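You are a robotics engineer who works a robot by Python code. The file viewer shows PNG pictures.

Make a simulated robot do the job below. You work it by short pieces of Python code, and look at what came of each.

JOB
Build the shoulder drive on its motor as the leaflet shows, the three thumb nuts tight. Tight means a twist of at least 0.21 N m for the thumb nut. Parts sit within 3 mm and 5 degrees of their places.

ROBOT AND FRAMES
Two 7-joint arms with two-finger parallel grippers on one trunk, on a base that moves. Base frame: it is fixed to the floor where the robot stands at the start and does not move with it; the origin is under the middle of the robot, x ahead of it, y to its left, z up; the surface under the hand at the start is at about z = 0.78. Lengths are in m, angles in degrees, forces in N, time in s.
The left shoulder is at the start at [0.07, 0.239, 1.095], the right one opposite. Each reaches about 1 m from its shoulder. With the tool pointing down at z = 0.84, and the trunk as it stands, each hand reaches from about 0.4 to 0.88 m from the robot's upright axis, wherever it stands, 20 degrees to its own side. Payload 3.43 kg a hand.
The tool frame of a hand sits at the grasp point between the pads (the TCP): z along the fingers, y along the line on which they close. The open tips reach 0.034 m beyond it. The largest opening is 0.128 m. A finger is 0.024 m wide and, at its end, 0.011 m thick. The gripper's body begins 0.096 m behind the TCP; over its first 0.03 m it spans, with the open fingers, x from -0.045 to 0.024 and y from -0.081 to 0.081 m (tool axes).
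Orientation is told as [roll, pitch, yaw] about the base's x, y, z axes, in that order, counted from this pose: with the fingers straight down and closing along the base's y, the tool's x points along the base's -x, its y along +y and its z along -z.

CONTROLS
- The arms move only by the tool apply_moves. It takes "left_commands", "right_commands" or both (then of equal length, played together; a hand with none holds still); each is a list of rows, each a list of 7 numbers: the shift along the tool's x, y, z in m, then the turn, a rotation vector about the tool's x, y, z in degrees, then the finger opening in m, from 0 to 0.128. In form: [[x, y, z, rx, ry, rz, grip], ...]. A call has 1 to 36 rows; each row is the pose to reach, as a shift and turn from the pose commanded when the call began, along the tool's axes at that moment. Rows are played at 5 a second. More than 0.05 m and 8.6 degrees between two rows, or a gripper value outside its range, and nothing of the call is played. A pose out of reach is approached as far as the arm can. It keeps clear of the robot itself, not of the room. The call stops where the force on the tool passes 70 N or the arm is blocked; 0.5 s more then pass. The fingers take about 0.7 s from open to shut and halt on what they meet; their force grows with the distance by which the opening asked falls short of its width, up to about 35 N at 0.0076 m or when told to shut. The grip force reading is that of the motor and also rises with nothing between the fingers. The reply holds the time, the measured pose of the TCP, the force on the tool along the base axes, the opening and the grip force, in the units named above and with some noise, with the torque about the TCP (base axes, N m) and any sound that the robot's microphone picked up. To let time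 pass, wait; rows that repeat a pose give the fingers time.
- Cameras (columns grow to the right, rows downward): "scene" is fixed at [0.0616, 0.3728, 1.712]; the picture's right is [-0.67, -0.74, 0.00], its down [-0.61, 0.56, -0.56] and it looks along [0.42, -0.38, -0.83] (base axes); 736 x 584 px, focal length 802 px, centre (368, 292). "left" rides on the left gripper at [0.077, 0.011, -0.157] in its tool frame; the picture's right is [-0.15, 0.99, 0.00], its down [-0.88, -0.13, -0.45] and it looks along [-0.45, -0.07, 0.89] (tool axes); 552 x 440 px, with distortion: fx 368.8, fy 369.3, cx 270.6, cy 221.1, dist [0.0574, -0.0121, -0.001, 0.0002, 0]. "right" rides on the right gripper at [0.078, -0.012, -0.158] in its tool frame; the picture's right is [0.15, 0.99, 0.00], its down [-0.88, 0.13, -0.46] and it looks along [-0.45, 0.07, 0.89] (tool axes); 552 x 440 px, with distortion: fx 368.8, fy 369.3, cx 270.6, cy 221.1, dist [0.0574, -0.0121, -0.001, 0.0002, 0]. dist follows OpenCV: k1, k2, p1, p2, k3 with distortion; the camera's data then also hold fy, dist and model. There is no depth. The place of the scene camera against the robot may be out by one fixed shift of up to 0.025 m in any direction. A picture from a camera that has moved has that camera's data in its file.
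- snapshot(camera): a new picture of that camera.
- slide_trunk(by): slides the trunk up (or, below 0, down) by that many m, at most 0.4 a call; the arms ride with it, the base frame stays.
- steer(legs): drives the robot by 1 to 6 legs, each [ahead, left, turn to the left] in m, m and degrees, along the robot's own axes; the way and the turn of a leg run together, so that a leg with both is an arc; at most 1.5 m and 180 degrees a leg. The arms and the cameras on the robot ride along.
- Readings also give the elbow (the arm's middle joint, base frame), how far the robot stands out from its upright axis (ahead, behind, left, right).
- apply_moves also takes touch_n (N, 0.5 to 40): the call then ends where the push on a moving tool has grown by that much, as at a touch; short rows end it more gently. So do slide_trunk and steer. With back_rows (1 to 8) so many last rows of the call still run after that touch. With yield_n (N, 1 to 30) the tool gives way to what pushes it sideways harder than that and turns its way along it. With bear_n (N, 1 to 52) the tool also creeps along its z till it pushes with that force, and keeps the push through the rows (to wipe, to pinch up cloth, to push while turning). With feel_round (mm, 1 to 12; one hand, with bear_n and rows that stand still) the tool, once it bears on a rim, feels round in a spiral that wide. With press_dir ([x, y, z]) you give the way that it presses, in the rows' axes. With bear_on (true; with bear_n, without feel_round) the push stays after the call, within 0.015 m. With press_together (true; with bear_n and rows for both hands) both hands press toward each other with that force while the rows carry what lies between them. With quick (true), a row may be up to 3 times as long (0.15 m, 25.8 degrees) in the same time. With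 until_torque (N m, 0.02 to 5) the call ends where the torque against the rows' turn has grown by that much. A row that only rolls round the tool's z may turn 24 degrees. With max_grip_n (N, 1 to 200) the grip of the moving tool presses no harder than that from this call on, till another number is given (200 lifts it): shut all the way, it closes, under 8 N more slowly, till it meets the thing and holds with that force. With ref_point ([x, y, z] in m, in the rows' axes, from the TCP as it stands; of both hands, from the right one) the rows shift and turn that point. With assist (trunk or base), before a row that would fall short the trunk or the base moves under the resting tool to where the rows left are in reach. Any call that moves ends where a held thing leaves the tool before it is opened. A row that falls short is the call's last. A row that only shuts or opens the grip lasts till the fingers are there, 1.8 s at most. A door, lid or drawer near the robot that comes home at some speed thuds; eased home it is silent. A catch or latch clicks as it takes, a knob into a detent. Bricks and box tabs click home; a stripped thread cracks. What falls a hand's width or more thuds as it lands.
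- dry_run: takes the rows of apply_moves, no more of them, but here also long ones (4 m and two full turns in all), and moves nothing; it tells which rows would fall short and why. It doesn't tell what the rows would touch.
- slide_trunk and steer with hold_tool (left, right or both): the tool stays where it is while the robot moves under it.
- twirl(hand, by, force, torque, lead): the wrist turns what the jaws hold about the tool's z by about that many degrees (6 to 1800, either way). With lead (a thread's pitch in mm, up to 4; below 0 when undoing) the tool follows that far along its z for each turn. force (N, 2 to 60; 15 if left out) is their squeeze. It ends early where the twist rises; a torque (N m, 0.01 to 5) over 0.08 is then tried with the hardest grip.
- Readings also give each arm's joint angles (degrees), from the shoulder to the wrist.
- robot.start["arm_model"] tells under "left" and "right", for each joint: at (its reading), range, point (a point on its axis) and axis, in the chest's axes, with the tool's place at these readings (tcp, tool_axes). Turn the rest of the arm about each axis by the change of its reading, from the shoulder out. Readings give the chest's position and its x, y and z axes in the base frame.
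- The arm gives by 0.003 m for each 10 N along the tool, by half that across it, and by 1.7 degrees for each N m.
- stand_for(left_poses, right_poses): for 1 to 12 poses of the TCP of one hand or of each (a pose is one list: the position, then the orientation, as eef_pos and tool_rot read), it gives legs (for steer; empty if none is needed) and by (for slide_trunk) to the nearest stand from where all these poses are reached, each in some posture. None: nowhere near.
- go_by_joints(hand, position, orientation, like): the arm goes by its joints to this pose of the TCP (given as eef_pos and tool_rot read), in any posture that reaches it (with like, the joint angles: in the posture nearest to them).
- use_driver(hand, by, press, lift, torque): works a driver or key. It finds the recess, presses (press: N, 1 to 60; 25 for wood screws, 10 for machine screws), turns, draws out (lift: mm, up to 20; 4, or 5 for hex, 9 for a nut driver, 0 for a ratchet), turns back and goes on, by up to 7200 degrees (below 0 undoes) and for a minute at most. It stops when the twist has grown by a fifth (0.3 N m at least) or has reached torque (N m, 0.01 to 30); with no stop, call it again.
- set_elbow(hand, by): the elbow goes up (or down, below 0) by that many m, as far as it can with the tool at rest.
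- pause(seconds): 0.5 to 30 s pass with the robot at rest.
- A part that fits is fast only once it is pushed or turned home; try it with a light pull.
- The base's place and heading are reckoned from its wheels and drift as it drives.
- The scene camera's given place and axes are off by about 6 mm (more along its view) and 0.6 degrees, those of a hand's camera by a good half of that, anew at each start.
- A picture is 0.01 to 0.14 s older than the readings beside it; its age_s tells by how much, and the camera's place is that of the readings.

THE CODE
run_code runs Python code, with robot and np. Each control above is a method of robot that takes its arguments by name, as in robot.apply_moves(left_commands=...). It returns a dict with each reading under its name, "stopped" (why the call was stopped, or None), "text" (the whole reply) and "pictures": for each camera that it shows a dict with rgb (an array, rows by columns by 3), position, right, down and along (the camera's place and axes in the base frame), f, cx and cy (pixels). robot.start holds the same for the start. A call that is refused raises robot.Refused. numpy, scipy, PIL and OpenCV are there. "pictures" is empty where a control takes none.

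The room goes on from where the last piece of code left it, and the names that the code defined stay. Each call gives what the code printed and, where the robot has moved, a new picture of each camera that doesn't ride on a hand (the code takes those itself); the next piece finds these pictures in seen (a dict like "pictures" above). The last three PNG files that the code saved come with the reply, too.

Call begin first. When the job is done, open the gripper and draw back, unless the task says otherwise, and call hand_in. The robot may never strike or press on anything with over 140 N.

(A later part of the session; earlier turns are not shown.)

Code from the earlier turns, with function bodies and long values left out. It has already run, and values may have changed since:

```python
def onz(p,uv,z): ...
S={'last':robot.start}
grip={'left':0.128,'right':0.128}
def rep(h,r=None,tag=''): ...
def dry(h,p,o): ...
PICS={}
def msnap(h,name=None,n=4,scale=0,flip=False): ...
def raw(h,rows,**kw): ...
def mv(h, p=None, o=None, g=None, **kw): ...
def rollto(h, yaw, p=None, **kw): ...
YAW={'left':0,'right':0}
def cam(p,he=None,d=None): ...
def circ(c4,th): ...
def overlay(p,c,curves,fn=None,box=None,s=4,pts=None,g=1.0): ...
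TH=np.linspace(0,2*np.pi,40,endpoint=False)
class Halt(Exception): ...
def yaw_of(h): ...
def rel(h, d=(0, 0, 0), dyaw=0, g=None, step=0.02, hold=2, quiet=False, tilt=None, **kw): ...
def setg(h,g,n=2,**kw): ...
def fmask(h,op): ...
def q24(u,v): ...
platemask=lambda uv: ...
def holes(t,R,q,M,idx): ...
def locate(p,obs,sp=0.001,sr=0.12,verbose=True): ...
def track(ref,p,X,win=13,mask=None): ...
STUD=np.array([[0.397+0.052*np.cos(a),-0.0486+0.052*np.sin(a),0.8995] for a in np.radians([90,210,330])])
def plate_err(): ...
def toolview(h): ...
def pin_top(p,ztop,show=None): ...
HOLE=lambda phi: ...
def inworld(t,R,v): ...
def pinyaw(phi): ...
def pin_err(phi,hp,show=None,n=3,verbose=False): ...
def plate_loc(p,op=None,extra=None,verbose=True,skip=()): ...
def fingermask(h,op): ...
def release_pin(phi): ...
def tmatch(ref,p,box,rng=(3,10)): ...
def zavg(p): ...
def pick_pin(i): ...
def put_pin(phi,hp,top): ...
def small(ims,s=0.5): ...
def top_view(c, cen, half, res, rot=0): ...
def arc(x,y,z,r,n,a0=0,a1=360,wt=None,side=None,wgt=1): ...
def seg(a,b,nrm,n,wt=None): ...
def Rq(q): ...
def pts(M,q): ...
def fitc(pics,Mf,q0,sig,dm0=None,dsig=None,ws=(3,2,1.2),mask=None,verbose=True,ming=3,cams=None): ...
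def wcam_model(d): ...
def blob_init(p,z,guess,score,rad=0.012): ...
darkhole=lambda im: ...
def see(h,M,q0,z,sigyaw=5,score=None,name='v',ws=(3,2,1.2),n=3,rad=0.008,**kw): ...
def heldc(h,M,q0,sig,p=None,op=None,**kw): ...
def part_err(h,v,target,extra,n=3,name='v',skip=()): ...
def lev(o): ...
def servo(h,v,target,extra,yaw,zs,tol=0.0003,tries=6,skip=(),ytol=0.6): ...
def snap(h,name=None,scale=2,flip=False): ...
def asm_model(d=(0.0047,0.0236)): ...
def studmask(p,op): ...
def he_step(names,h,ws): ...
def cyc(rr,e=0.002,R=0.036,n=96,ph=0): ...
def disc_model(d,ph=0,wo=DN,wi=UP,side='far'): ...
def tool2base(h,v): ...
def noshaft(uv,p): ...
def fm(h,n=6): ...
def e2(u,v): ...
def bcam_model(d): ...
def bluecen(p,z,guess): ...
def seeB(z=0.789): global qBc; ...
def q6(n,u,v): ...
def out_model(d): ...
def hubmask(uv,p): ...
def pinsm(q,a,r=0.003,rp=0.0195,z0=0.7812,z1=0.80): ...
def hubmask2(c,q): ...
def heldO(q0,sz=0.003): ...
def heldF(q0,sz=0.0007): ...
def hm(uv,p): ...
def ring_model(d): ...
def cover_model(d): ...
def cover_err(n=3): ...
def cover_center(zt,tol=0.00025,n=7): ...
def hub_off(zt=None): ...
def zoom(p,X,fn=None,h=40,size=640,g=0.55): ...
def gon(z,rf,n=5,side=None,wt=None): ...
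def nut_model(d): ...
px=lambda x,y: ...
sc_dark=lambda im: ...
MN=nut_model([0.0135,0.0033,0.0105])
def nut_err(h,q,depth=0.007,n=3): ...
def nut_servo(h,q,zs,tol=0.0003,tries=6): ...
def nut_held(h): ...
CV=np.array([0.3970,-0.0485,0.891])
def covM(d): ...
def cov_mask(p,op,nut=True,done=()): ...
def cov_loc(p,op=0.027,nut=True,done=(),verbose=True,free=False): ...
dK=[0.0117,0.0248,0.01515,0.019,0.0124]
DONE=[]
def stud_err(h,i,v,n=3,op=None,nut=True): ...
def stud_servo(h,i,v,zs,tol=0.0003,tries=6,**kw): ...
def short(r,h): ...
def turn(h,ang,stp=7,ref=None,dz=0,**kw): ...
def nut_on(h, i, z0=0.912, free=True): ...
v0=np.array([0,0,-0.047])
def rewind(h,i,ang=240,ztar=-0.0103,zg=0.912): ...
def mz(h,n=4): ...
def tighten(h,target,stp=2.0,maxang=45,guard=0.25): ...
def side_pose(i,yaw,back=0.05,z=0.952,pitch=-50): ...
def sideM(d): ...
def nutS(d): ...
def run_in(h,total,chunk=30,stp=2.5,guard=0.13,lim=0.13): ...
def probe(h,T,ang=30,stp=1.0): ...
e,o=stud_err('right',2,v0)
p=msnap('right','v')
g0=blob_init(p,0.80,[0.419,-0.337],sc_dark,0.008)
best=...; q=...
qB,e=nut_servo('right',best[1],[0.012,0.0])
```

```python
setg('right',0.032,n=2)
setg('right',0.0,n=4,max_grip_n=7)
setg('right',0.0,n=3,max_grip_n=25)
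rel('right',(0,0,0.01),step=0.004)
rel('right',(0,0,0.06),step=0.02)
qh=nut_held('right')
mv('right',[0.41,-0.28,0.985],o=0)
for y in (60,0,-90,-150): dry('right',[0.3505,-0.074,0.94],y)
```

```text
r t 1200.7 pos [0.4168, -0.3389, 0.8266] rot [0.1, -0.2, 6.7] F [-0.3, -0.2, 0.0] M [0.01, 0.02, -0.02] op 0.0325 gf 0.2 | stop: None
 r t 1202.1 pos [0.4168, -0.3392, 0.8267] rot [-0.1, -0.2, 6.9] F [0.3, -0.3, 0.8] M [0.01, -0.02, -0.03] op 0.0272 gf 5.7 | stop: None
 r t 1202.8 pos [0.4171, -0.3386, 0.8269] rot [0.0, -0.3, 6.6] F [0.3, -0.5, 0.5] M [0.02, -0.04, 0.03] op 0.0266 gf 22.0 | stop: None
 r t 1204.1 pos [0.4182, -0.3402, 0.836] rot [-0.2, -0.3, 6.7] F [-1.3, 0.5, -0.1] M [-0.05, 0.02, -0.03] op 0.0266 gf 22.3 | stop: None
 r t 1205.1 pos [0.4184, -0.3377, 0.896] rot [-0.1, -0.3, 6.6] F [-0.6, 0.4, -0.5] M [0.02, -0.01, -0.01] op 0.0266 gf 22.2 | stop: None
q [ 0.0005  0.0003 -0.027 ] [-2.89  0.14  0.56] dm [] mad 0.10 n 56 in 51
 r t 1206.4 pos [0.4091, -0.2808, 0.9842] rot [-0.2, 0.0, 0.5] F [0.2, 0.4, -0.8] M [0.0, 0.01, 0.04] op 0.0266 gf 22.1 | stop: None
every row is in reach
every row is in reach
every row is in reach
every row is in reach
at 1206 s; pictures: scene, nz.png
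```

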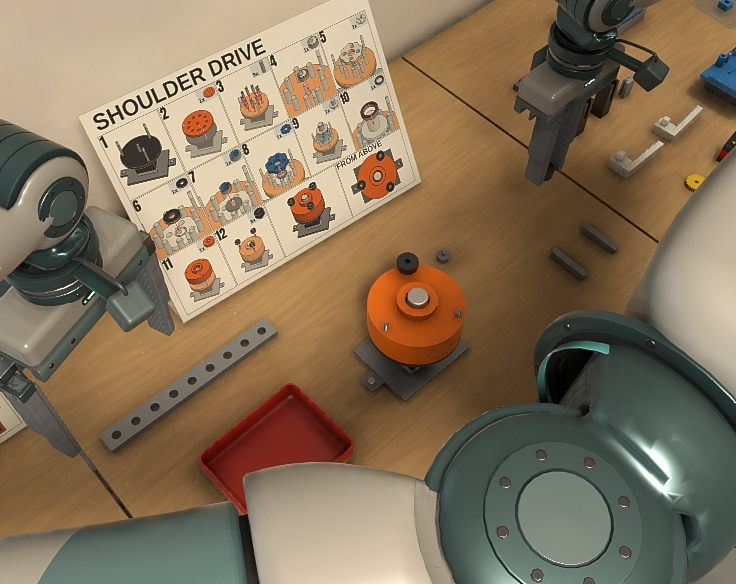

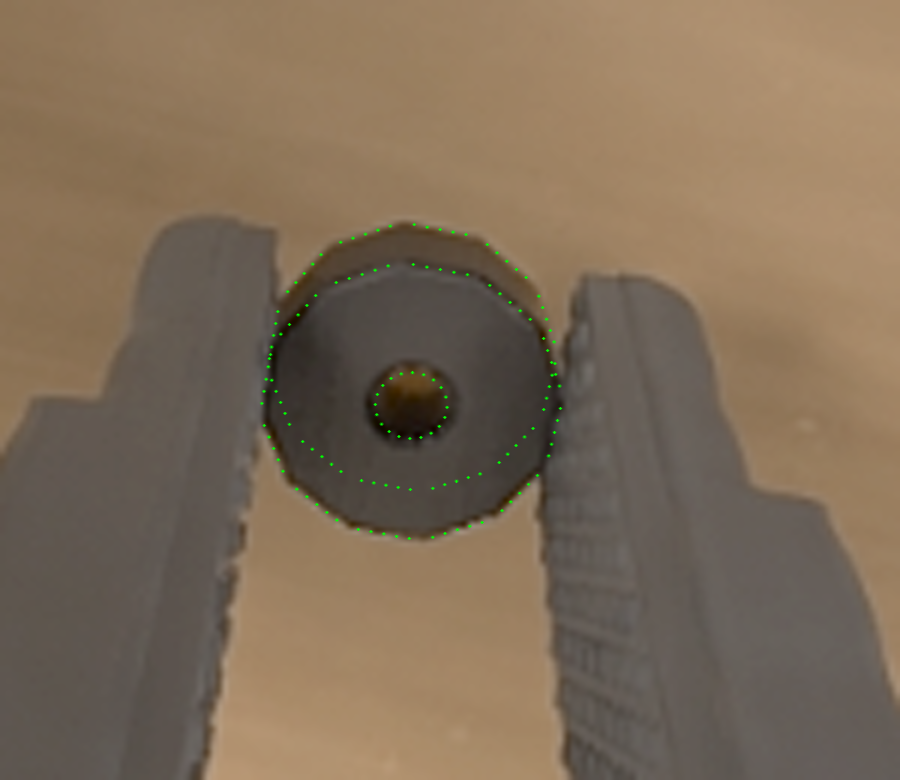

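```python
rollto('right',-90,[0.352,-0.085,0.985])
mv('right',[0.3505,-0.074,0.978],o=-90)
vN=np.array([qh[0],qh[1],qh[2]-0.020])
e=stud_servo('right',1,vN,[0.010,0.003])
print(S['last']['right_joint angles'],S['last']["right joints allow a turn about the tool's z of"])
p=PICS['v']; overlay(p,cam(p),pts(covM(dK),[*CV,0,0,0]),'nz2.png',s=4);
if np.hypot(e[0],e[1])<0.0006:
    r=rel('right',(0,0,-0.014),step=0.0006,touch_n=3,hold=0)
    e,o=stud_err('right',1,vN)
```

```text
r t 1210.3 pos [0.3531, -0.0842, 0.9854] rot [-0.3, 0.0, -90.2] F [-0.3, -0.2, -0.3] M [-0.03, -0.02, 0.01] op 0.0266 gf 22.2 | stop: None
 r t 1211.0 pos [0.3493, -0.0739, 0.9777] rot [0.2, 0.0, -90.2] F [0.0, 0.6, -0.7] M [-0.01, -0.02, -0.02] op 0.0266 gf 22.0 | stop: None
  err [-0.81 -1.53 27.32] [  0.48   0.06 -90.18] n 140 mad 0.08 F [0.0, 0.6, -0.7]
  err [-0.72 -0.02  9.87] [ -0.27   0.07 -90.08] n 134 mad 0.07 F [-0.4, 0.0, -0.3]
  err [ 0.36 -1.22  2.19] [ -0.22  -0.01 -90.19] n 144 mad 0.09 F [-0.4, 0.5, 0.5]
  err [0.36 0.49 3.62] [ -0.3   -0.05 -90.2 ] n 132 mad 0.07 F [-0.6, -0.1, 0.4]
  err [ 0.19 -0.22  3.04] [ -0.3   -0.02 -90.09] n 133 mad 0.08 F [0.5, 0.1, -0.2]
[62.2, 26.7, -90.8, 135.8, -116.8, 98.3, 17.5] [160.0, -220.0]
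 r t 1217.6 pos [0.3518, -0.0734, 0.9482] rot [-0.5, -0.2, -90.1] F [0.1, 0.6, -0.4] M [-0.04, 0.03, 0.03] op 0.0266 gf 22.2 | stop: stopped in row 13 (right hand): the force on the tool changed by as much as was asked; the commanded pose now lies on the row's line, as far along as the tool got
  err [ 0.74 -0.28 -2.39] [ -0.31  -0.09 -90.18] n 130 mad 0.07 F [0.1, 0.6, -0.4]
at 1218 s; pictures: scene, nz2.png
```

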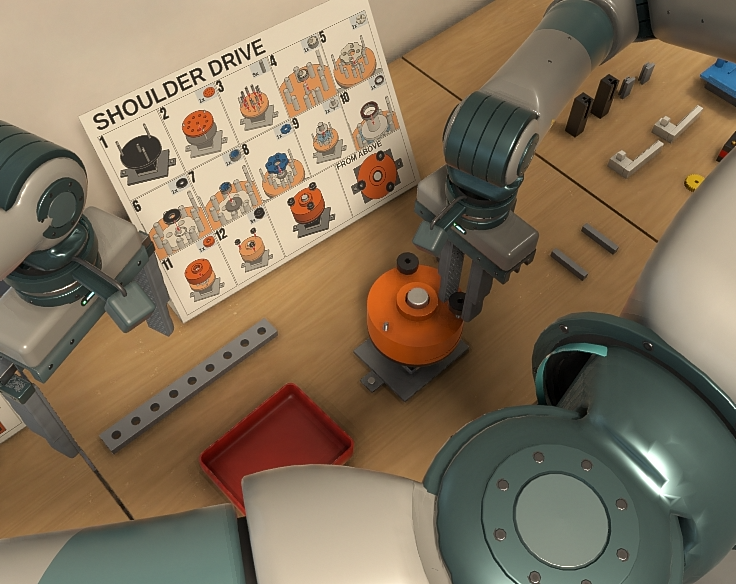

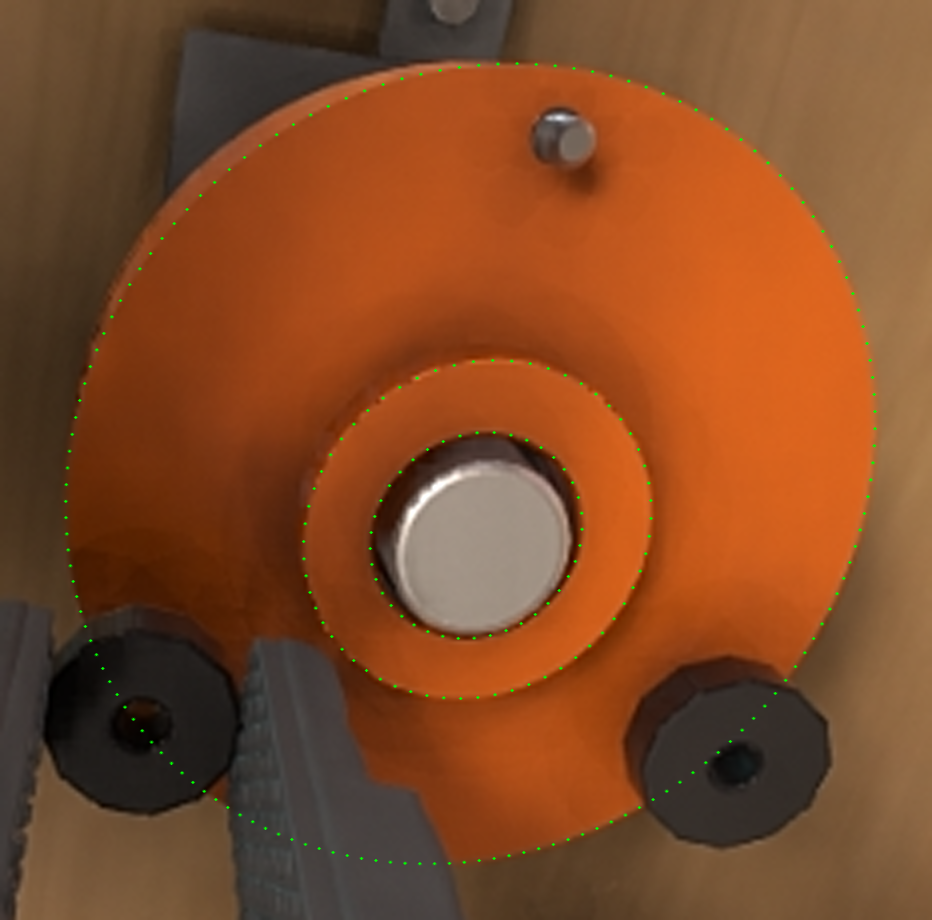

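```python
rel('right',(-0.0005,0.0002,0),quiet=True)
e,o=stud_err('right',1,vN)
r=rel('right',(0,0,-0.009),step=0.0006,touch_n=4,hold=0)
e,o=stud_err('right',1,vN); fm('right',2);
```

```text
err [-0.26  0.12 -2.42] [ -0.21  -0.08 -90.09] n 126 mad 0.08 F [0.1, -1.4, -0.1]
 r t 1221.6 pos [0.351, -0.0742, 0.9416] rot [-0.4, -0.3, -90.2] F [-0.1, -3.2, -0.3] M [-0.07, -0.02, -0.03] op 0.0266 gf 22.2 | stop: stopped in row 13 (right hand): the force on the tool changed by as much as was asked; the commanded pose now lies on the row's line, as far along as the tool got
  err [-0.44 -0.95 -9.24] [ -0.23  -0.18 -90.15] n 125 mad 0.06 F [-0.1, -3.2, -0.3]
F [-0.05 -3.28 -0.35] M [-0.12 -0.05 -0.02]
at 1223 s; pictures: scene
```

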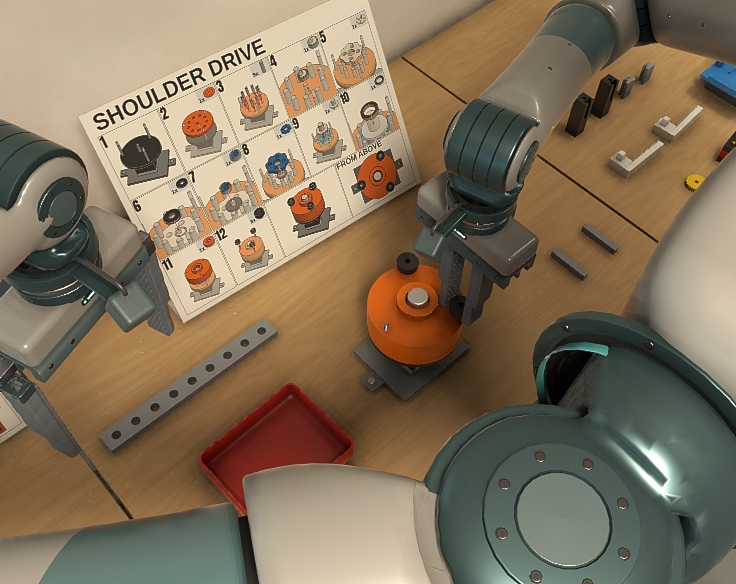

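```python
rel('right',(0,-0.0004,0),quiet=True)
r=turn('right',120,stp=6,ref=[-0.0003,0.0003,0.04],bear_n=3,until_torque=0.1)
e,o=stud_err('right',1,vN); fm('right',2);
TOT=120
setg('right',0.037,n=3)
e,o=stud_err('right',1,v0); q=nut_on('right',1,0.9125)
```

```text
r t 1227.8 pos [0.3518, -0.0751, 0.942] rot [0.3, -0.5, 150.2] F [-0.4, -7.0, 2.5] M [0.0, -0.04, 0.01] op 0.0266 gf 21.7 | stop: None
    right joints allow a turn about the tool's z of: [40.0, -340.0]
    turned 119.7, yaw now -209.8
  err [-0.82 -0.34 -9.74] [  0.07  -0.06 150.25] n 146 mad 0.09 F [-0.4, -7.0, 2.5]
F [-1.15 -5.75  2.14] M [ 0.    -0.055  0.035]
 r t 1230.6 pos [0.3522, -0.0749, 0.9423] rot [0.4, -0.5, 150.0] F [-0.1, -0.5, 0.4] M [0.0, 0.01, 0.04] op 0.0377 gf 0.1 | stop: None
  err [-0.02 -0.18 -9.32] [  0.32  -0.19 149.91] n 138 mad 0.08 F [-0.1, -0.5, 0.4]
  nut top z 0.9144 phase 28.1 (45 of 57)
at 1231 s; pictures: scene
```

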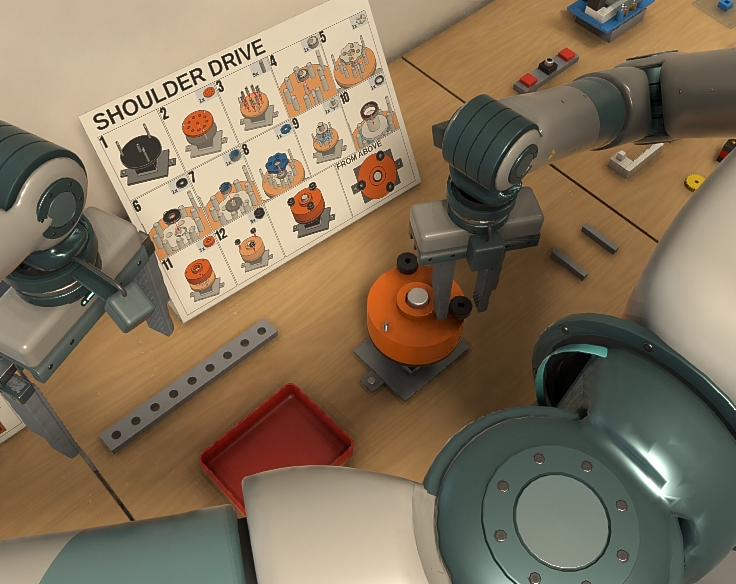

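```python
def stroke(h,i,ang=240,ztar=-0.0100,zg=0.913,bear=None,guard=0.09):
    # hand is open at the end yaw: centre it, wind back, grip, turn, open
    global TOT
    e,o=stud_err(h,i,v0); d=np.array([-e[0],-e[1],ztar-e[2]])
    if np.linalg.norm(d)>0.0005: rel(h,d*0.8,quiet=True)
    n=int(np.ceil(ang/12)); y0=YAW[h]
    r=raw(h,[[0,0,0,0,0,-ang*k/n,grip[h]] for k in list(range(1,n+1))+[n]]); YAW[h]=y0+ang; YAW[h]=yaw_of(h)
    if r['stopped']: print(r['text']); raise Halt('rewind')
    raw(h,[[0,0,0,0,0,0,0.0]]*5,max_grip_n=25); grip[h]=0.0; ya=YAW[h]
    st=False
    for k in range(2):
        kw=dict(bear_n=bear) if bear else dict(dz=0.0002)
        r=turn(h,ang/2,stp=4,until_torque=guard,**kw)
        if r['stopped']: st=True; break
    TOT+=ya-YAW[h]
    raw(h,[[0,0,0,0,0,0,0.037]]*3); grip[h]=0.037
    if not st:
        e,o=stud_err(h,i,v0); q=nut_on(h,i,zg)
    print('TOTAL %.0f'%TOT); return st
st=stroke('right',1,bear=2.5,zg=0.9137)
if not st: st=stroke('right',1,zg=0.913)
```

```text
err [-0.01 -0.17 -9.31] [  0.33  -0.19 149.91] n 139 mad 0.09 F [-0.1, -0.5, 0.4]
 r t 1244.1 pos [0.3509, -0.075, 0.9393] rot [-0.5, -0.6, -89.6] F [0.1, -6.6, 1.8] M [-0.26, -0.01, 0.03] op 0.0265 gf 23.0 | stop: None
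    right joints allow a turn about the tool's z of: [160.0, -220.0]
    turned 119.8, yaw now -89.6
 r t 1250.8 pos [0.3514, -0.0738, 0.9391] rot [0.7, -0.2, 150.1] F [-1.6, -5.6, 2.4] M [-0.32, 0.14, 0.02] op 0.0265 gf 23.4 | stop: None
    right joints allow a turn about the tool's z of: [40.0, -340.0]
    turned 120.3, yaw now -209.9
  err [ -1.31   0.44 -11.7 ] [  0.85  -0.04 150.02] n 146 mad 0.11 F [-0.4, 0.5, -0.4]
  nut top z 0.9137 phase 26.4 (43 of 60)
TOTAL 360
  err [ -1.31   0.43 -11.72] [  0.84  -0.02 150.02] n 146 mad 0.10 F [-0.4, 0.5, -0.4]
 r t 1266.1 pos [0.3511, -0.0767, 0.9396] rot [-0.5, -0.5, -89.7] F [-3.9, -10.0, 0.8] M [-0.29, -0.07, 0.04] op 0.0272 gf 20.3 | stop: None
    right joints allow a turn about the tool's z of: [160.0, -220.0]
    turned 119.6, yaw now -89.7
 r t 1272.5 pos [0.3502, -0.0743, 0.939] rot [0.2, -0.4, 150.4] F [-4.0, -2.3, -0.9] M [-0.07, 0.23, 0.01] op 0.0272 gf 20.6 | stop: None
    right joints allow a turn about the tool's z of: [40.0, -340.0]
    turned 119.9, yaw now -209.6
  err [ -2.2    1.11 -11.77] [  0.36  -0.13 150.28] n 151 mad 0.12 F [0.1, -0.3, 0.1]
  nut top z 0.9130 phase 28.9 (48 of 62)
TOTAL 600
at 1274 s; pictures: scene
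```

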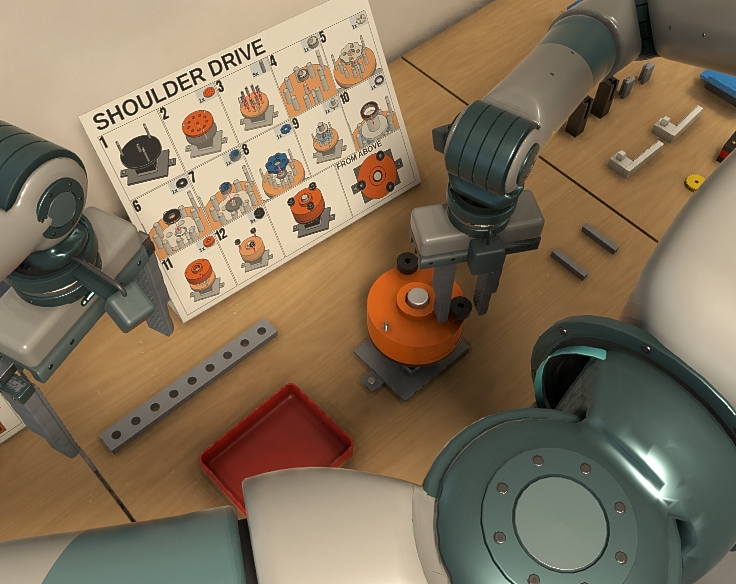

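```python
def stroke(h,i,ang=150,ztar=-0.0100,zg=0.913,bear=None,guard=0.09,fwd=None):
    global TOT
    fwd=fwd or ang
    if ang:
        e,o=stud_err(h,i,v0,n=2); d=np.array([-e[0],-e[1],ztar-e[2]])
        if np.linalg.norm(d)>0.001: rel(h,d*0.8,quiet=True)
        n=int(np.ceil(ang/12)); y0=YAW[h]
        r=raw(h,[[0,0,0,0,0,-ang*k/n,grip[h]] for k in list(range(1,n+1))+[n]]); YAW[h]=y0+ang; YAW[h]=yaw_of(h)
        if r['stopped']: print(r['text']); raise Halt('rewind')
    for k in range(4):
        e,o=stud_err(h,i,v0,n=2); d=np.array([-e[0],-e[1],ztar-e[2]]); tl=lev(o)
        if np.hypot(*d[:2])<0.0005 and abs(d[2])<0.0008 or k==3: break
        rel(h,d*0.75,tilt=tl if np.hypot(*tl)>0.35 and k==0 else None,quiet=True)
    q=nut_on(h,i,zg)
    raw(h,[[0,0,0,0,0,0,0.0]]*5,max_grip_n=25); grip[h]=0.0; ya=YAW[h]
    kw=dict(bear_n=bear) if bear else dict(dz=0.0002)
    r=turn(h,fwd,stp=5,until_torque=guard,**kw); st=bool(r['stopped'])
    TOT+=ya-YAW[h]
    raw(h,[[0,0,0,0,0,0,0.037]]*3); grip[h]=0.037
    print('TOTAL %.0f'%TOT); return st
for k in range(3):
    st=stroke('right',1,zg=0.9125-0.0004*k)
    if st: break
```

```text
err [ -2.19   1.1  -11.82] [  0.33  -0.12 150.28] n 151 mad 0.11 F [0.1, -0.3, 0.1]
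  err [  2.5   -0.15 -10.53] [ -0.07   0.03 -59.98] n 102 mad 0.07 F [0.2, 0.0, -0.4]
  err [ 1.29  0.33 -9.66] [ -0.02   0.07 -60.01] n 97 mad 0.07 F [0.4, 0.3, -0.1]
  err [ -0.53  -0.22 -10.27] [ -0.08   0.06 -60.12] n 99 mad 0.07 F [-1.7, 0.8, 0.5]
  err [ -0.47  -0.16 -10.3 ] [ -0.12  -0.01 -60.11] n 100 mad 0.07 F [0.6, 0.6, -0.2]
  nut top z 0.9122 phase 29.4 (43 of 68)
 r t 1288.3 pos [0.3514, -0.0749, 0.9405] rot [0.2, -0.1, 149.8] F [2.2, -2.7, 0.5] M [-0.13, -0.1, 0.02] op 0.0264 gf 22.7 | stop: None
    right joints allow a turn about the tool's z of: [40.0, -340.0]
    turned 150.2, yaw now -210.2
TOTAL 750
  err [ -0.84   0.86 -10.  ] [  0.27   0.16 150.2 ] n 149 mad 0.10 F [-0.4, 0.5, -0.4]
  err [ -0.03  -0.98 -10.03] [ -0.17   0.42 -59.86] n 102 mad 0.07 F [-0.2, 0.3, 0.1]
  err [ 0.31  0.57 -9.57] [ -0.18  -0.15 -59.84] n 102 mad 0.09 F [-0.5, 0.9, 0.5]
  err [  0.05  -0.21 -10.23] [ -0.17  -0.11 -59.84] n 99 mad 0.06 F [-0.7, -0.5, -0.1]
  nut top z 0.9120 phase 1.4 (41 of 65)
 r t 1302.5 pos [0.3508, -0.0752, 0.9402] rot [0.3, 0.2, 149.9] F [-1.9, -1.1, 0.5] M [0.1, -0.05, 0.03] op 0.027 gf 20.4 | stop: None
    right joints allow a turn about the tool's z of: [40.0, -340.0]
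    turned 150.2, yaw now -210.1
TOTAL 900
  err [  0.1   -0.18 -10.07] [  0.31   0.43 149.72] n 137 mad 0.09 F [0.5, 0.2, -0.1]
  err [  0.85  -1.17 -11.13] [  0.32  -0.35 -59.7 ] n 100 mad 0.07 F [0.3, 0.5, -0.2]
  err [ -0.43   0.48 -10.03] [  0.05   0.19 -59.85] n 100 mad 0.07 F [-0.5, 0.3, 0.1]
  err [-0.21  0.46 -9.53] [  0.09   0.14 -59.87] n 102 mad 0.07 F [-0.2, -0.4, 0.1]
  err [ -0.39  -0.11 -10.17] [  0.03   0.16 -59.86] n 101 mad 0.07 F [-0.6, 0.3, -0.1]
  nut top z 0.9113 phase 0.2 (42 of 72)
 r t 1316.9 pos [0.3513, -0.0752, 0.9404] rot [0.3, -0.1, 149.8] F [1.5, -3.3, -0.1] M [0.04, -0.04, 0.03] op 0.0269 gf 20.3 | stop: None
    right joints allow a turn about the tool's z of: [40.0, -340.0]
    turned 150.4, yaw now -210.2
TOTAL 1050
at 1318 s; pictures: scene
```

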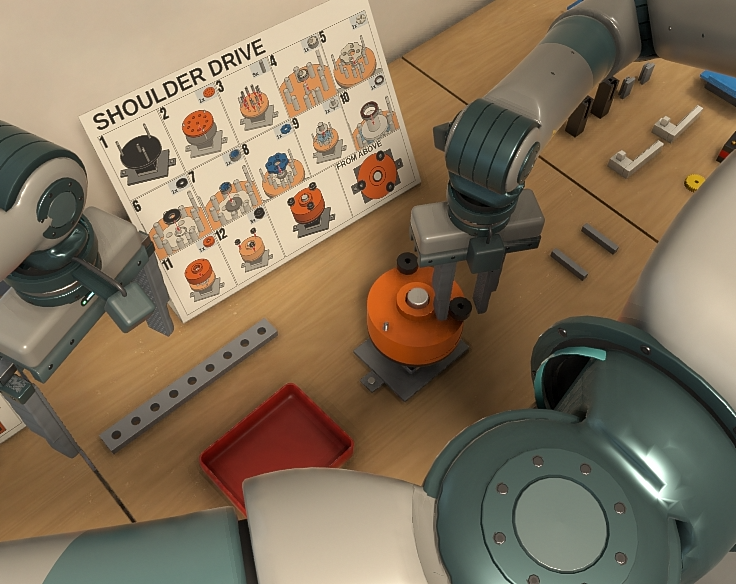

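```python
for k in range(4):
    st=stroke('right',1,zg=0.911-0.0004*k,ztar=-0.0104)
    if st: break
```

```text
err [-0.84  0.74 -9.93] [  0.19   0.23 149.82] n 151 mad 0.10 F [0.7, 0.0, 0.9]
  err [  0.61  -0.82 -11.04] [ -0.3    0.11 -60.1 ] n 103 mad 0.08 F [0.0, -1.4, 0.5]
  err [  0.18  -0.06 -10.51] [ -0.23   0.07 -60.3 ] n 102 mad 0.07 F [-0.6, 0.4, 0.7]
  nut top z 0.9108 phase 28.7 (39 of 62)
 r t 1330.7 pos [0.352, -0.0751, 0.9416] rot [0.7, -0.3, 149.9] F [-1.5, -4.4, 2.5] M [-0.01, -0.02, 0.04] op 0.0265 gf 23.3 | stop: None
    right joints allow a turn about the tool's z of: [40.0, -340.0]
    turned 149.9, yaw now -210.1
TOTAL 1200
  err [  0.    -0.25 -10.25] [  0.68   0.   149.87] n 144 mad 0.10 F [-0.1, -0.8, 0.7]
  err [  0.58  -0.22 -10.29] [ -0.44  -0.05 -60.16] n 101 mad 0.06 F [0.5, -0.1, 0.3]
  err [  0.23   0.39 -10.62] [ -0.05   0.1  -60.18] n 101 mad 0.06 F [-0.1, -0.2, 0.1]
  nut top z 0.9106 phase 0.7 (42 of 62)
 r t 1344.4 pos [0.3501, -0.0745, 0.9409] rot [0.2, 0.0, 149.8] F [-1.5, -3.1, 2.5] M [0.04, -0.06, 0.03] op 0.0266 gf 22.9 | stop: None
    right joints allow a turn about the tool's z of: [40.0, -340.0]
    turned 150.1, yaw now -210.2
TOTAL 1350
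  err [  0.12  -0.13 -10.12] [  0.07   0.23 149.79] n 137 mad 0.10 F [0.3, -0.2, -0.3]
  err [  0.82   0.27 -10.76] [  0.16  -0.01 -59.83] n 101 mad 0.08 F [0.3, 0.8, -0.7]
  err [ -0.09   0.38 -10.53] [  0.13  -0.02 -59.93] n 101 mad 0.08 F [-0.1, 0.8, -0.5]
  nut top z 0.9103 phase 0.3 (47 of 72)
 r t 1357.2 pos [0.3515, -0.0752, 0.9409] rot [0.1, 0.0, -127.5] F [-1.0, -0.4, 0.1] M [-0.03, -0.01, -0.09] op 0.027 gf 20.8 | stop: stopped in row 15 (right hand): the torque grew by the amount asked; the commanded pose is now the measured one
    right joints allow a turn about the tool's z of: [130.0, -260.0] | stopped in row 15 (right hand): the torque grew by the amount asked; the commanded pose is now the measured one
    turned 67.6, yaw now -127.5
TOTAL 1418
at 1358 s; pictures: scene
```

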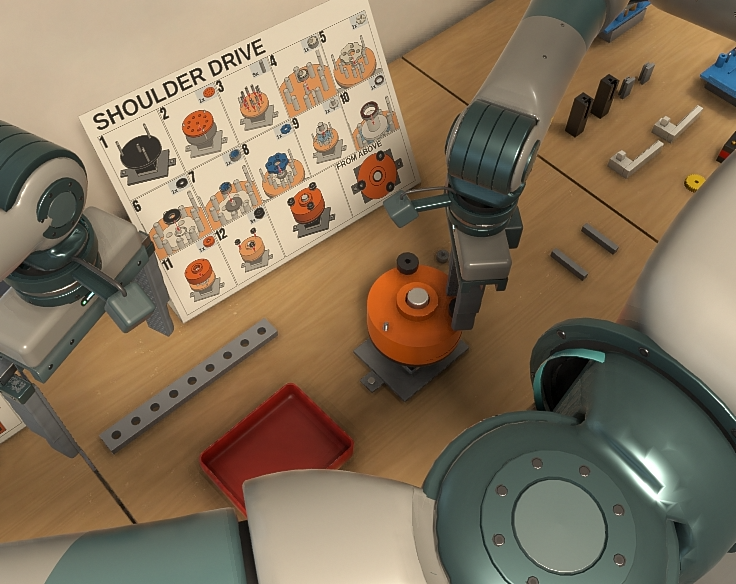

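```python
def final_tighten(h,i,back,Ts=(0.16,0.24,0.32,0.39),ztar=-0.0110):
    n=int(np.ceil(back/12)); y0=YAW[h]
    if n: r=raw(h,[[0,0,0,0,0,-back*k/n,grip[h]] for k in list(range(1,n+1))+[n]]); YAW[h]=y0+back; YAW[h]=yaw_of(h)
    for k in range(4):
        e,o=stud_err(h,i,v0,n=2); d=np.array([-e[0],-e[1],ztar-e[2]]); tl=lev(o)
        if np.hypot(*d[:2])<0.0004 and abs(d[2])<0.0006 or k==3: break
        rel(h,d*0.75,tilt=tl if np.hypot(*tl)>0.35 and k==0 else None,quiet=True)
    q=nut_on(h,i,0.910); print('yaw mod 30 %.1f'%(o[2]%30))
    setg(h,0.0,n=5,max_grip_n=200); tot=0
    for T in Ts:
        for k in range(2):
            d,st=probe(h,T,ang=36); tot+=d
            if st: break
        if not st: print('no stop'); break
    print('tightened by %.0f deg'%tot)
    e,o=stud_err(h,i,v0); q=nut_on(h,i,0.910); print('yaw mod 30 %.1f'%(o[2]%30))
final_tighten('right',1,60)
```

```text
err [  0.3   -0.41 -10.2 ] [  0.32  -0.09 -67.23] n 100 mad 0.08 F [1.0, 0.5, -0.6]
  err [ -0.12   0.27 -10.82] [  0.22  -0.14 -67.45] n 99 mad 0.08 F [0.0, 0.6, -0.6]
  nut top z 0.9105 phase 23.3 (44 of 74)
yaw mod 30 22.6
 r t 1361.7 pos [0.3496, -0.0728, 0.9414] rot [0.1, -0.1, -67.4] F [-3.3, -1.1, 0.5] M [-0.01, -0.04, 0.03] op 0.0264 gf 34.7 | stop: None
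T 0.16: Mz before 0.020, at end 0.16, after 0.070; turned 35.8 op 0.0264 F [-0.1 -1.9 -0.3] []
T 0.16: Mz before 0.005, at end -0.15, after -0.030; turned 16.8 op 0.0264 F [-1.6 -0.6  0.1] ['stopped in row 19 (right han']
T 0.24: Mz before -0.055, at end -0.17, after -0.065; turned 22.9 op 0.0264 F [-1.4 -0.8  0. ] ['stopped in row 26 (right han']
T 0.32: Mz before -0.045, at end -0.13, after -0.070; turned 34.4 op 0.0264 F [-1.6 -0.9  0.2] ['stopped in row 36 (right han']
T 0.39: Mz before -0.015, at end -0.21, after -0.050; turned 31.1 op 0.0263 F [-1.5 -0.7 -0.2] ['stopped in row 34 (right han']
tightened by 141 deg
  err [  0.29  -0.68 -11.07] [  0.33   0.97 151.66] n 159 mad 0.09 F [-2.2, 0.3, -0.2]
  nut top z 0.9107 phase 4.2 (15 of 31)
yaw mod 30 1.7
at 1417 s; pictures: scene
```

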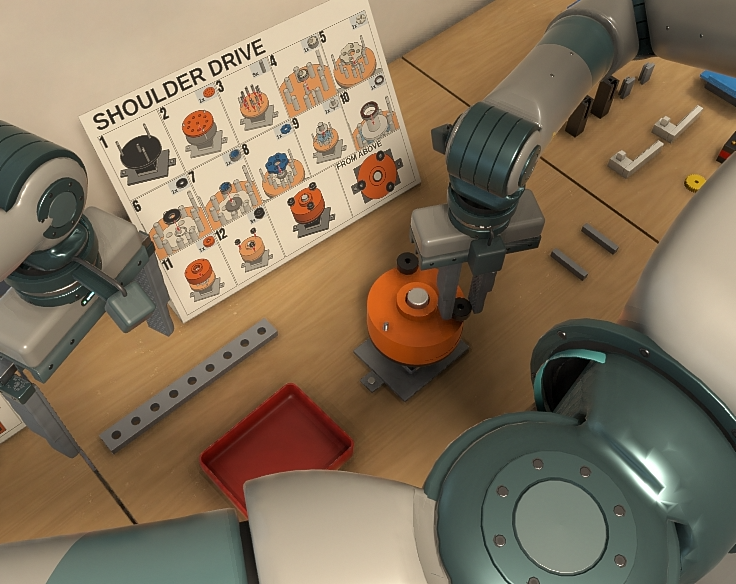

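```python
setg('right',0.035,n=3)
rel('right',(0,0,0.055),step=0.012)
DONE.append(1)
rollto('right',-90,[0.40,-0.12,1.02])
rollto('right',-20,[0.45,-0.33,1.08],g=0.128)
p=PICS['k1']; c=cam(p)
g0=blob_init(p,0.80,onz(c,((1352-718)/1.3,350/1.3),0.80),sc_dark,0.004); print(g0)
for y in (0,45,90,135,180):
    print(y,end=' '); dry('left',[g0[0],g0[1],0.827],y)
print(S['last']['trunk travel left (down, up)'])
```

```text
r t 1418.4 pos [0.3512, -0.0742, 0.9411] rot [0.5, 0.7, 151.6] F [0.4, 0.7, -0.6] M [0.02, 0.03, 0.0] op 0.0347 gf 0.1 | stop: None
 r t 1420.0 pos [0.3524, -0.0751, 0.9959] rot [0.4, 0.7, 151.6] F [-0.3, -0.2, 0.0] M [-0.01, 0.0, 0.02] op 0.0347 gf 0.1 | stop: None
 r t 1423.5 pos [0.3988, -0.1194, 1.02] rot [0.1, 0.2, -89.9] F [0.2, 0.5, -0.6] M [0.01, 0.0, 0.02] op 0.0347 gf 0.0 | stop: None
 r t 1426.5 pos [0.449, -0.3301, 1.0811] rot [-0.1, -0.3, -20.0] F [-0.8, 0.3, -0.3] M [-0.03, 0.0, 0.0] op 0.1278 gf 0.0 | stop: None
[0.2765 0.1503 0.8   ]
0 every row is in reach
45 every row is in reach
90 every row is in reach
135 every row is in reach
180 every row is in reach
[-0.818, 0.122]
at 1427 s; pictures: scene
```

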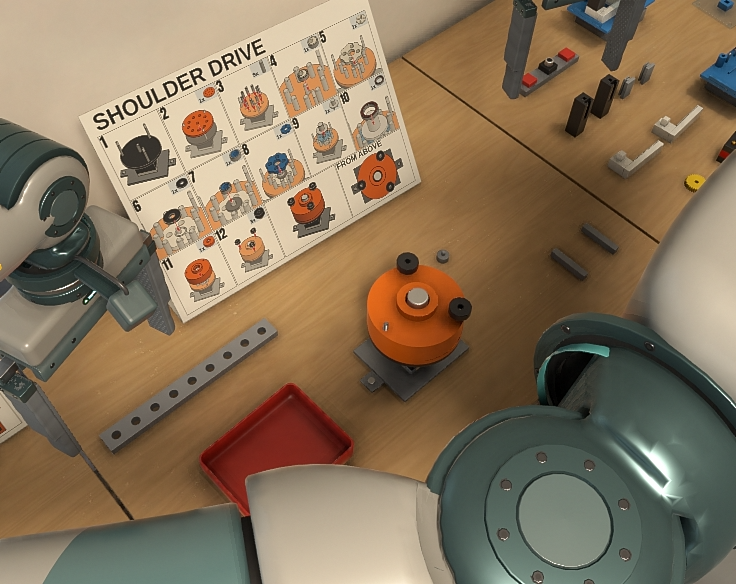

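```python
mv('left',[0.43,0.22,0.97],o=20,g=0.044)
rollto('left',150,[0.40,0.19,0.93])
dry('left',[0.2765,0.1503,0.87],150)
mv('left',[0.2765,0.1503,0.875],o=150)
print(S['last']['left_joint angles'])
p=msnap('left','v',scale=2); g0=blob_init(p,0.80,g0,sc_dark,0.010); print(g0)
```

```text
l t 1428.7 pos [0.4311, 0.2201, 0.9711] rot [0.1, 0.1, 20.2] F [0.0, 0.5, 0.4] M [0.0, -0.03, 0.02] op 0.0481 gf 0.1 | stop: None
 l t 1434.1 pos [0.3991, 0.188, 0.9297] rot [0.1, 0.2, 149.9] F [-0.2, 0.5, 0.5] M [0.01, -0.01, 0.01] op 0.0439 gf 0.1 | stop: None
every row is in reach
 l t 1435.7 pos [0.2765, 0.1523, 0.8723] rot [0.0, 0.2, 149.9] F [-0.4, 0.7, -0.3] M [-0.01, -0.01, -0.01] op 0.0439 gf 0.0 | stop: None
[51.0, 39.2, -100.7, 143.1, -136.7, 93.8, 75.0]
[0.2758 0.1534 0.8   ]
at 1436 s; pictures: scene, v.png
```

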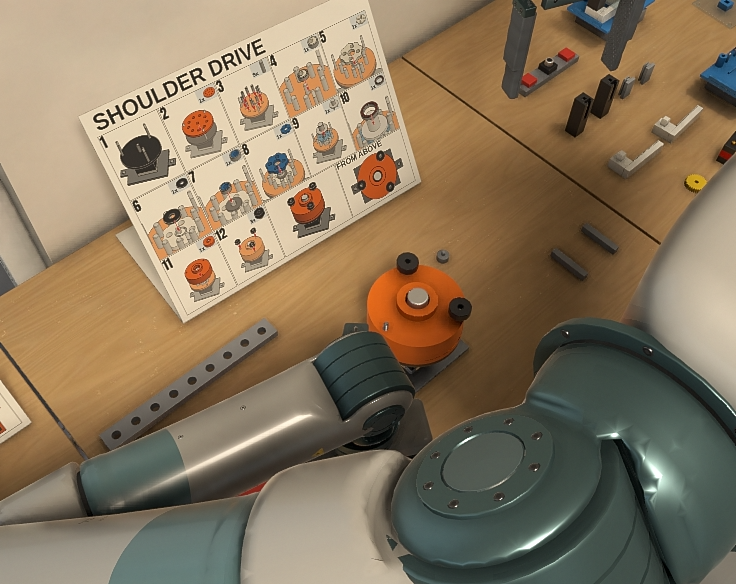

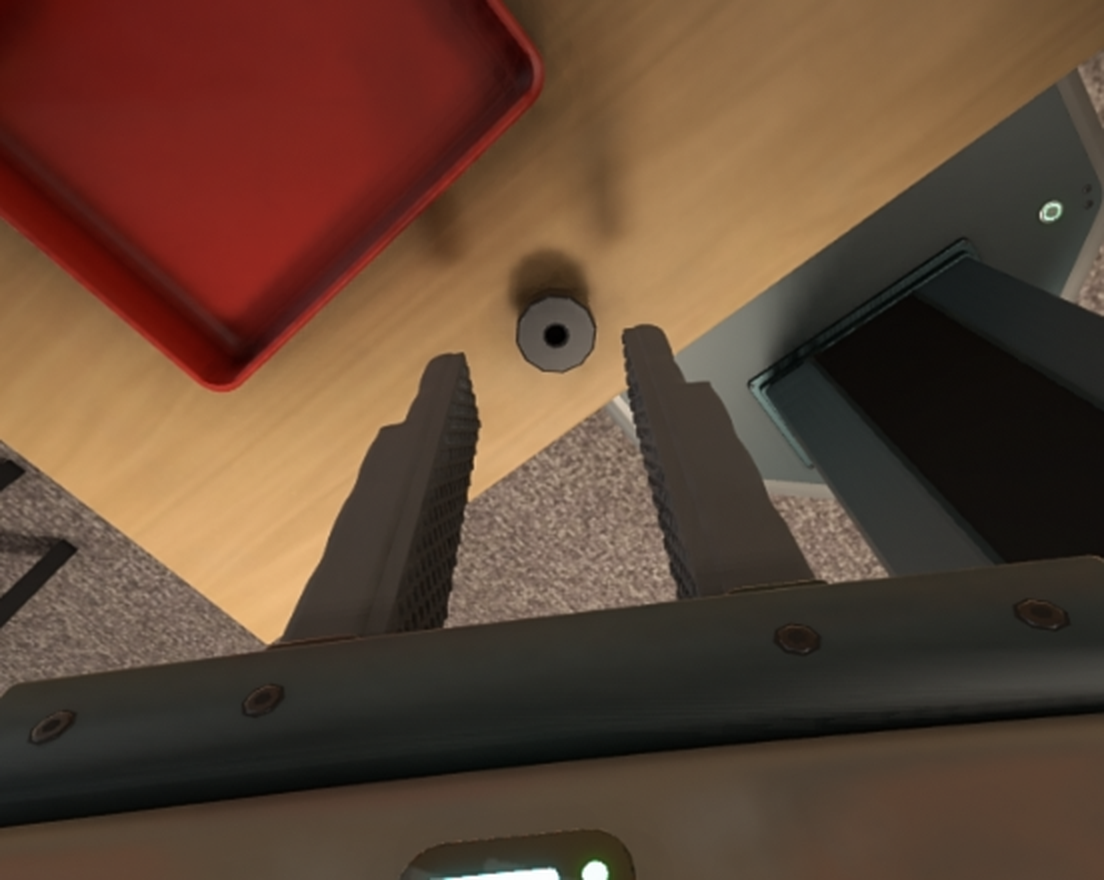

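```python
best=None
for ph in (140,150,160):
    q,_=fitc([p],MN,[*g0[:2],0.8,ph,0,0],[.003,.003,1e-6,10,1e-3,1e-3],ws=(4,2.5,1.5,1.2),mask=fmask('left',0.044))
    s=(abs(fitc.b)<0.3).sum()
    if best is None or s>best[0]: best=(s,q)
qA,e=nut_servo('left',best[1],[0.02,0.008,0.0])
rep('left')
overlay(PICS['v'],cam(PICS['v']),pts(MN,qA),'nz.png',box=(200,130,350,260),s=6,g=0.6);
```

```text
q [0.2754 0.1532 0.8   ] [136.37   0.     0.  ] dm [] mad 0.11 n 63 in 56
q [0.2754 0.1532 0.8   ] [142.79   0.     0.  ] dm [] mad 0.19 n 56 in 51
q [0.2754 0.1532 0.8   ] [166.31   0.     0.  ] dm [] mad 0.10 n 63 in 56
  nut [  0.2755   0.1531   0.8    136.254 ] err [ 2.3   1.43 45.69] rpy [ -0.05   0.13 149.9 ] dy -13.6 mad 0.12 n 61
  nut [  0.2771   0.1542   0.8    135.9416] err [-0.77 -0.43 21.08] rpy [ -0.02  -0.29 136.52] dy -0.6 mad 0.14 n 67
  nut [  0.2754   0.1535   0.8    137.0671] err [0.14 0.78 9.26] rpy [ -0.06  -0.25 136.02] dy 1.0 mad 0.16 n 65
  nut [  0.2756   0.1516   0.8    135.6083] err [-0.68 -0.28 -0.91] rpy [  0.1   -0.18 136.62] dy -1.0 mad 0.12 n 59
  nut [  0.2774   0.1514   0.8    135.8628] err [-0.52 -0.08 -0.04] rpy [ -0.02  -0.34 136.65] dy -0.8 mad 0.15 n 57
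  nut [  0.2774   0.1515   0.8    135.7244] err [-0.5   0.02 -0.33] rpy [ -0.03  -0.34 136.65] dy -0.9 mad 0.15 n 60
  nut [  0.277    0.1534   0.8    136.0392] err [ 0.51 -0.73  0.7 ] rpy [ -0.1   -0.24 136.61] dy -0.6 mad 0.12 n 61
  nut [  0.2754   0.1526   0.8    137.4824] err [ 0.16  0.02 -0.15] rpy [ -0.09  -0.24 136.68] dy 0.8 mad 0.17 n 63
 l t 1441.9 pos [0.2748, 0.1505, 0.827] rot [0.0, -0.1, 136.7] F [-0.4, 0.0, 0.0] M [-0.01, -0.01, 0.02] op 0.0439 gf 0.0 | stop: None
at 1442 s; pictures: scene, nz.png
```

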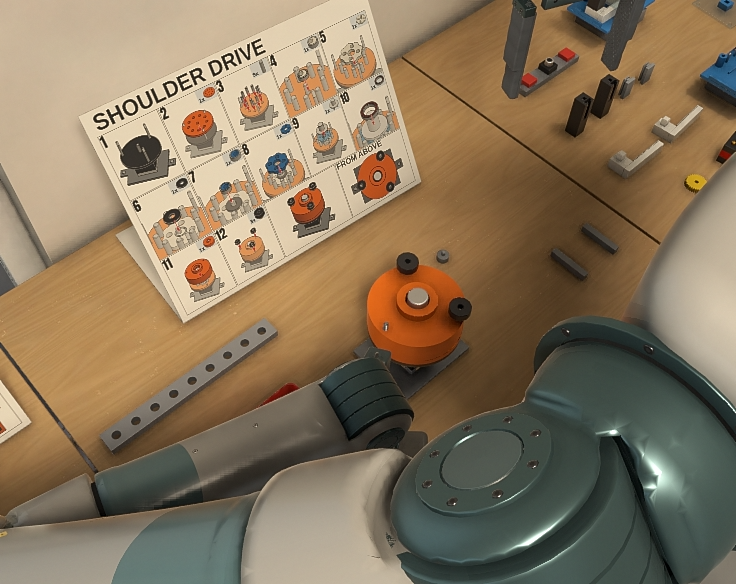

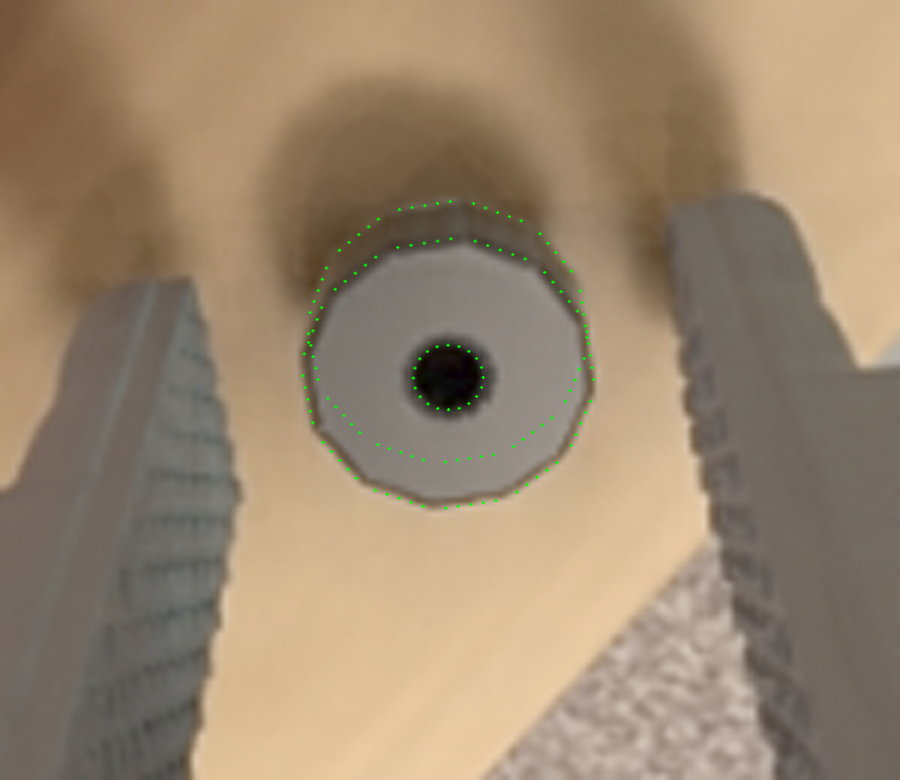

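```python
setg('left',0.032,n=2)
setg('left',0.0,n=4,max_grip_n=7)
setg('left',0.0,n=3,max_grip_n=25)
rel('left',(0,0,0.01),step=0.004)
rel('left',(0,0,0.035),step=0.015)
qh=nut_held('left')
mv('left',[0.36,0.15,0.91],o=140)
mv('left',[0.397,0.12,0.985],o=150)
mv('left',[0.397,0.0034,0.980],o=150); YAW['left']=150
vN=np.array([qh[0],qh[1],qh[2]-0.020])
e,o=stud_err('left',0,vN)
p=PICS['v']; overlay(p,cam(p),pts(covM(dK),[*CV,0,0,0])+[circ([*STUD[0][:2],z,0.003],TH[::4]) for z in(0.891,0.9025)],'nz2.png',s=4);
```

```text
l t 1442.7 pos [0.2753, 0.1504, 0.8271] rot [0.0, -0.2, 136.7] F [0.1, 0.2, 0.2] M [0.01, -0.01, 0.01] op 0.0316 gf 0.1 | stop: None
 l t 1444.1 pos [0.2764, 0.1517, 0.8276] rot [0.0, -0.2, 136.6] F [-0.5, 0.1, 2.5] M [0.02, 0.0, 0.0] op 0.0274 gf 7.0 | stop: None
 l t 1444.8 pos [0.2765, 0.1518, 0.8276] rot [0.0, 0.2, 136.6] F [0.2, 0.1, 1.1] M [0.0, 0.02, -0.01] op 0.0266 gf 23.1 | stop: None
 l t 1445.9 pos [0.2739, 0.1523, 0.8354] rot [0.0, 0.1, 136.7] F [1.0, -0.3, 0.5] M [-0.01, 0.0, 0.0] op 0.0266 gf 22.2 | stop: None
 l t 1447.0 pos [0.2755, 0.1497, 0.8718] rot [0.0, 0.1, 136.6] F [0.0, -0.2, 0.4] M [-0.01, 0.01, -0.02] op 0.0266 gf 22.8 | stop: None
q [ 0.001  -0.0001 -0.0281] [-0.33 -0.08 -0.04] dm [] mad 0.06 n 51 in 51
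 l t 1448.3 pos [0.3594, 0.1516, 0.9089] rot [0.1, -0.1, 139.8] F [0.2, 0.4, -0.3] M [-0.02, 0.01, 0.0] op 0.0266 gf 22.6 | stop: None
 l t 1449.8 pos [0.3961, 0.12, 0.9876] rot [-0.2, -0.1, 150.2] F [0.1, 0.6, 0.0] M [-0.01, 0.0, 0.0] op 0.0266 gf 22.2 | stop: None
 l t 1451.3 pos [0.3986, 0.0018, 0.9773] rot [-0.1, 0.1, 150.2] F [0.5, 0.1, 0.8] M [0.0, 0.01, 0.01] op 0.0266 gf 22.6 | stop: None
  err [ 2.22 -1.41 25.74] [  0.05   0.02 150.27] n 134 mad 0.11 F [0.5, 0.1, 0.8]
at 1451 s; pictures: scene, nz.png, nz2.png
```

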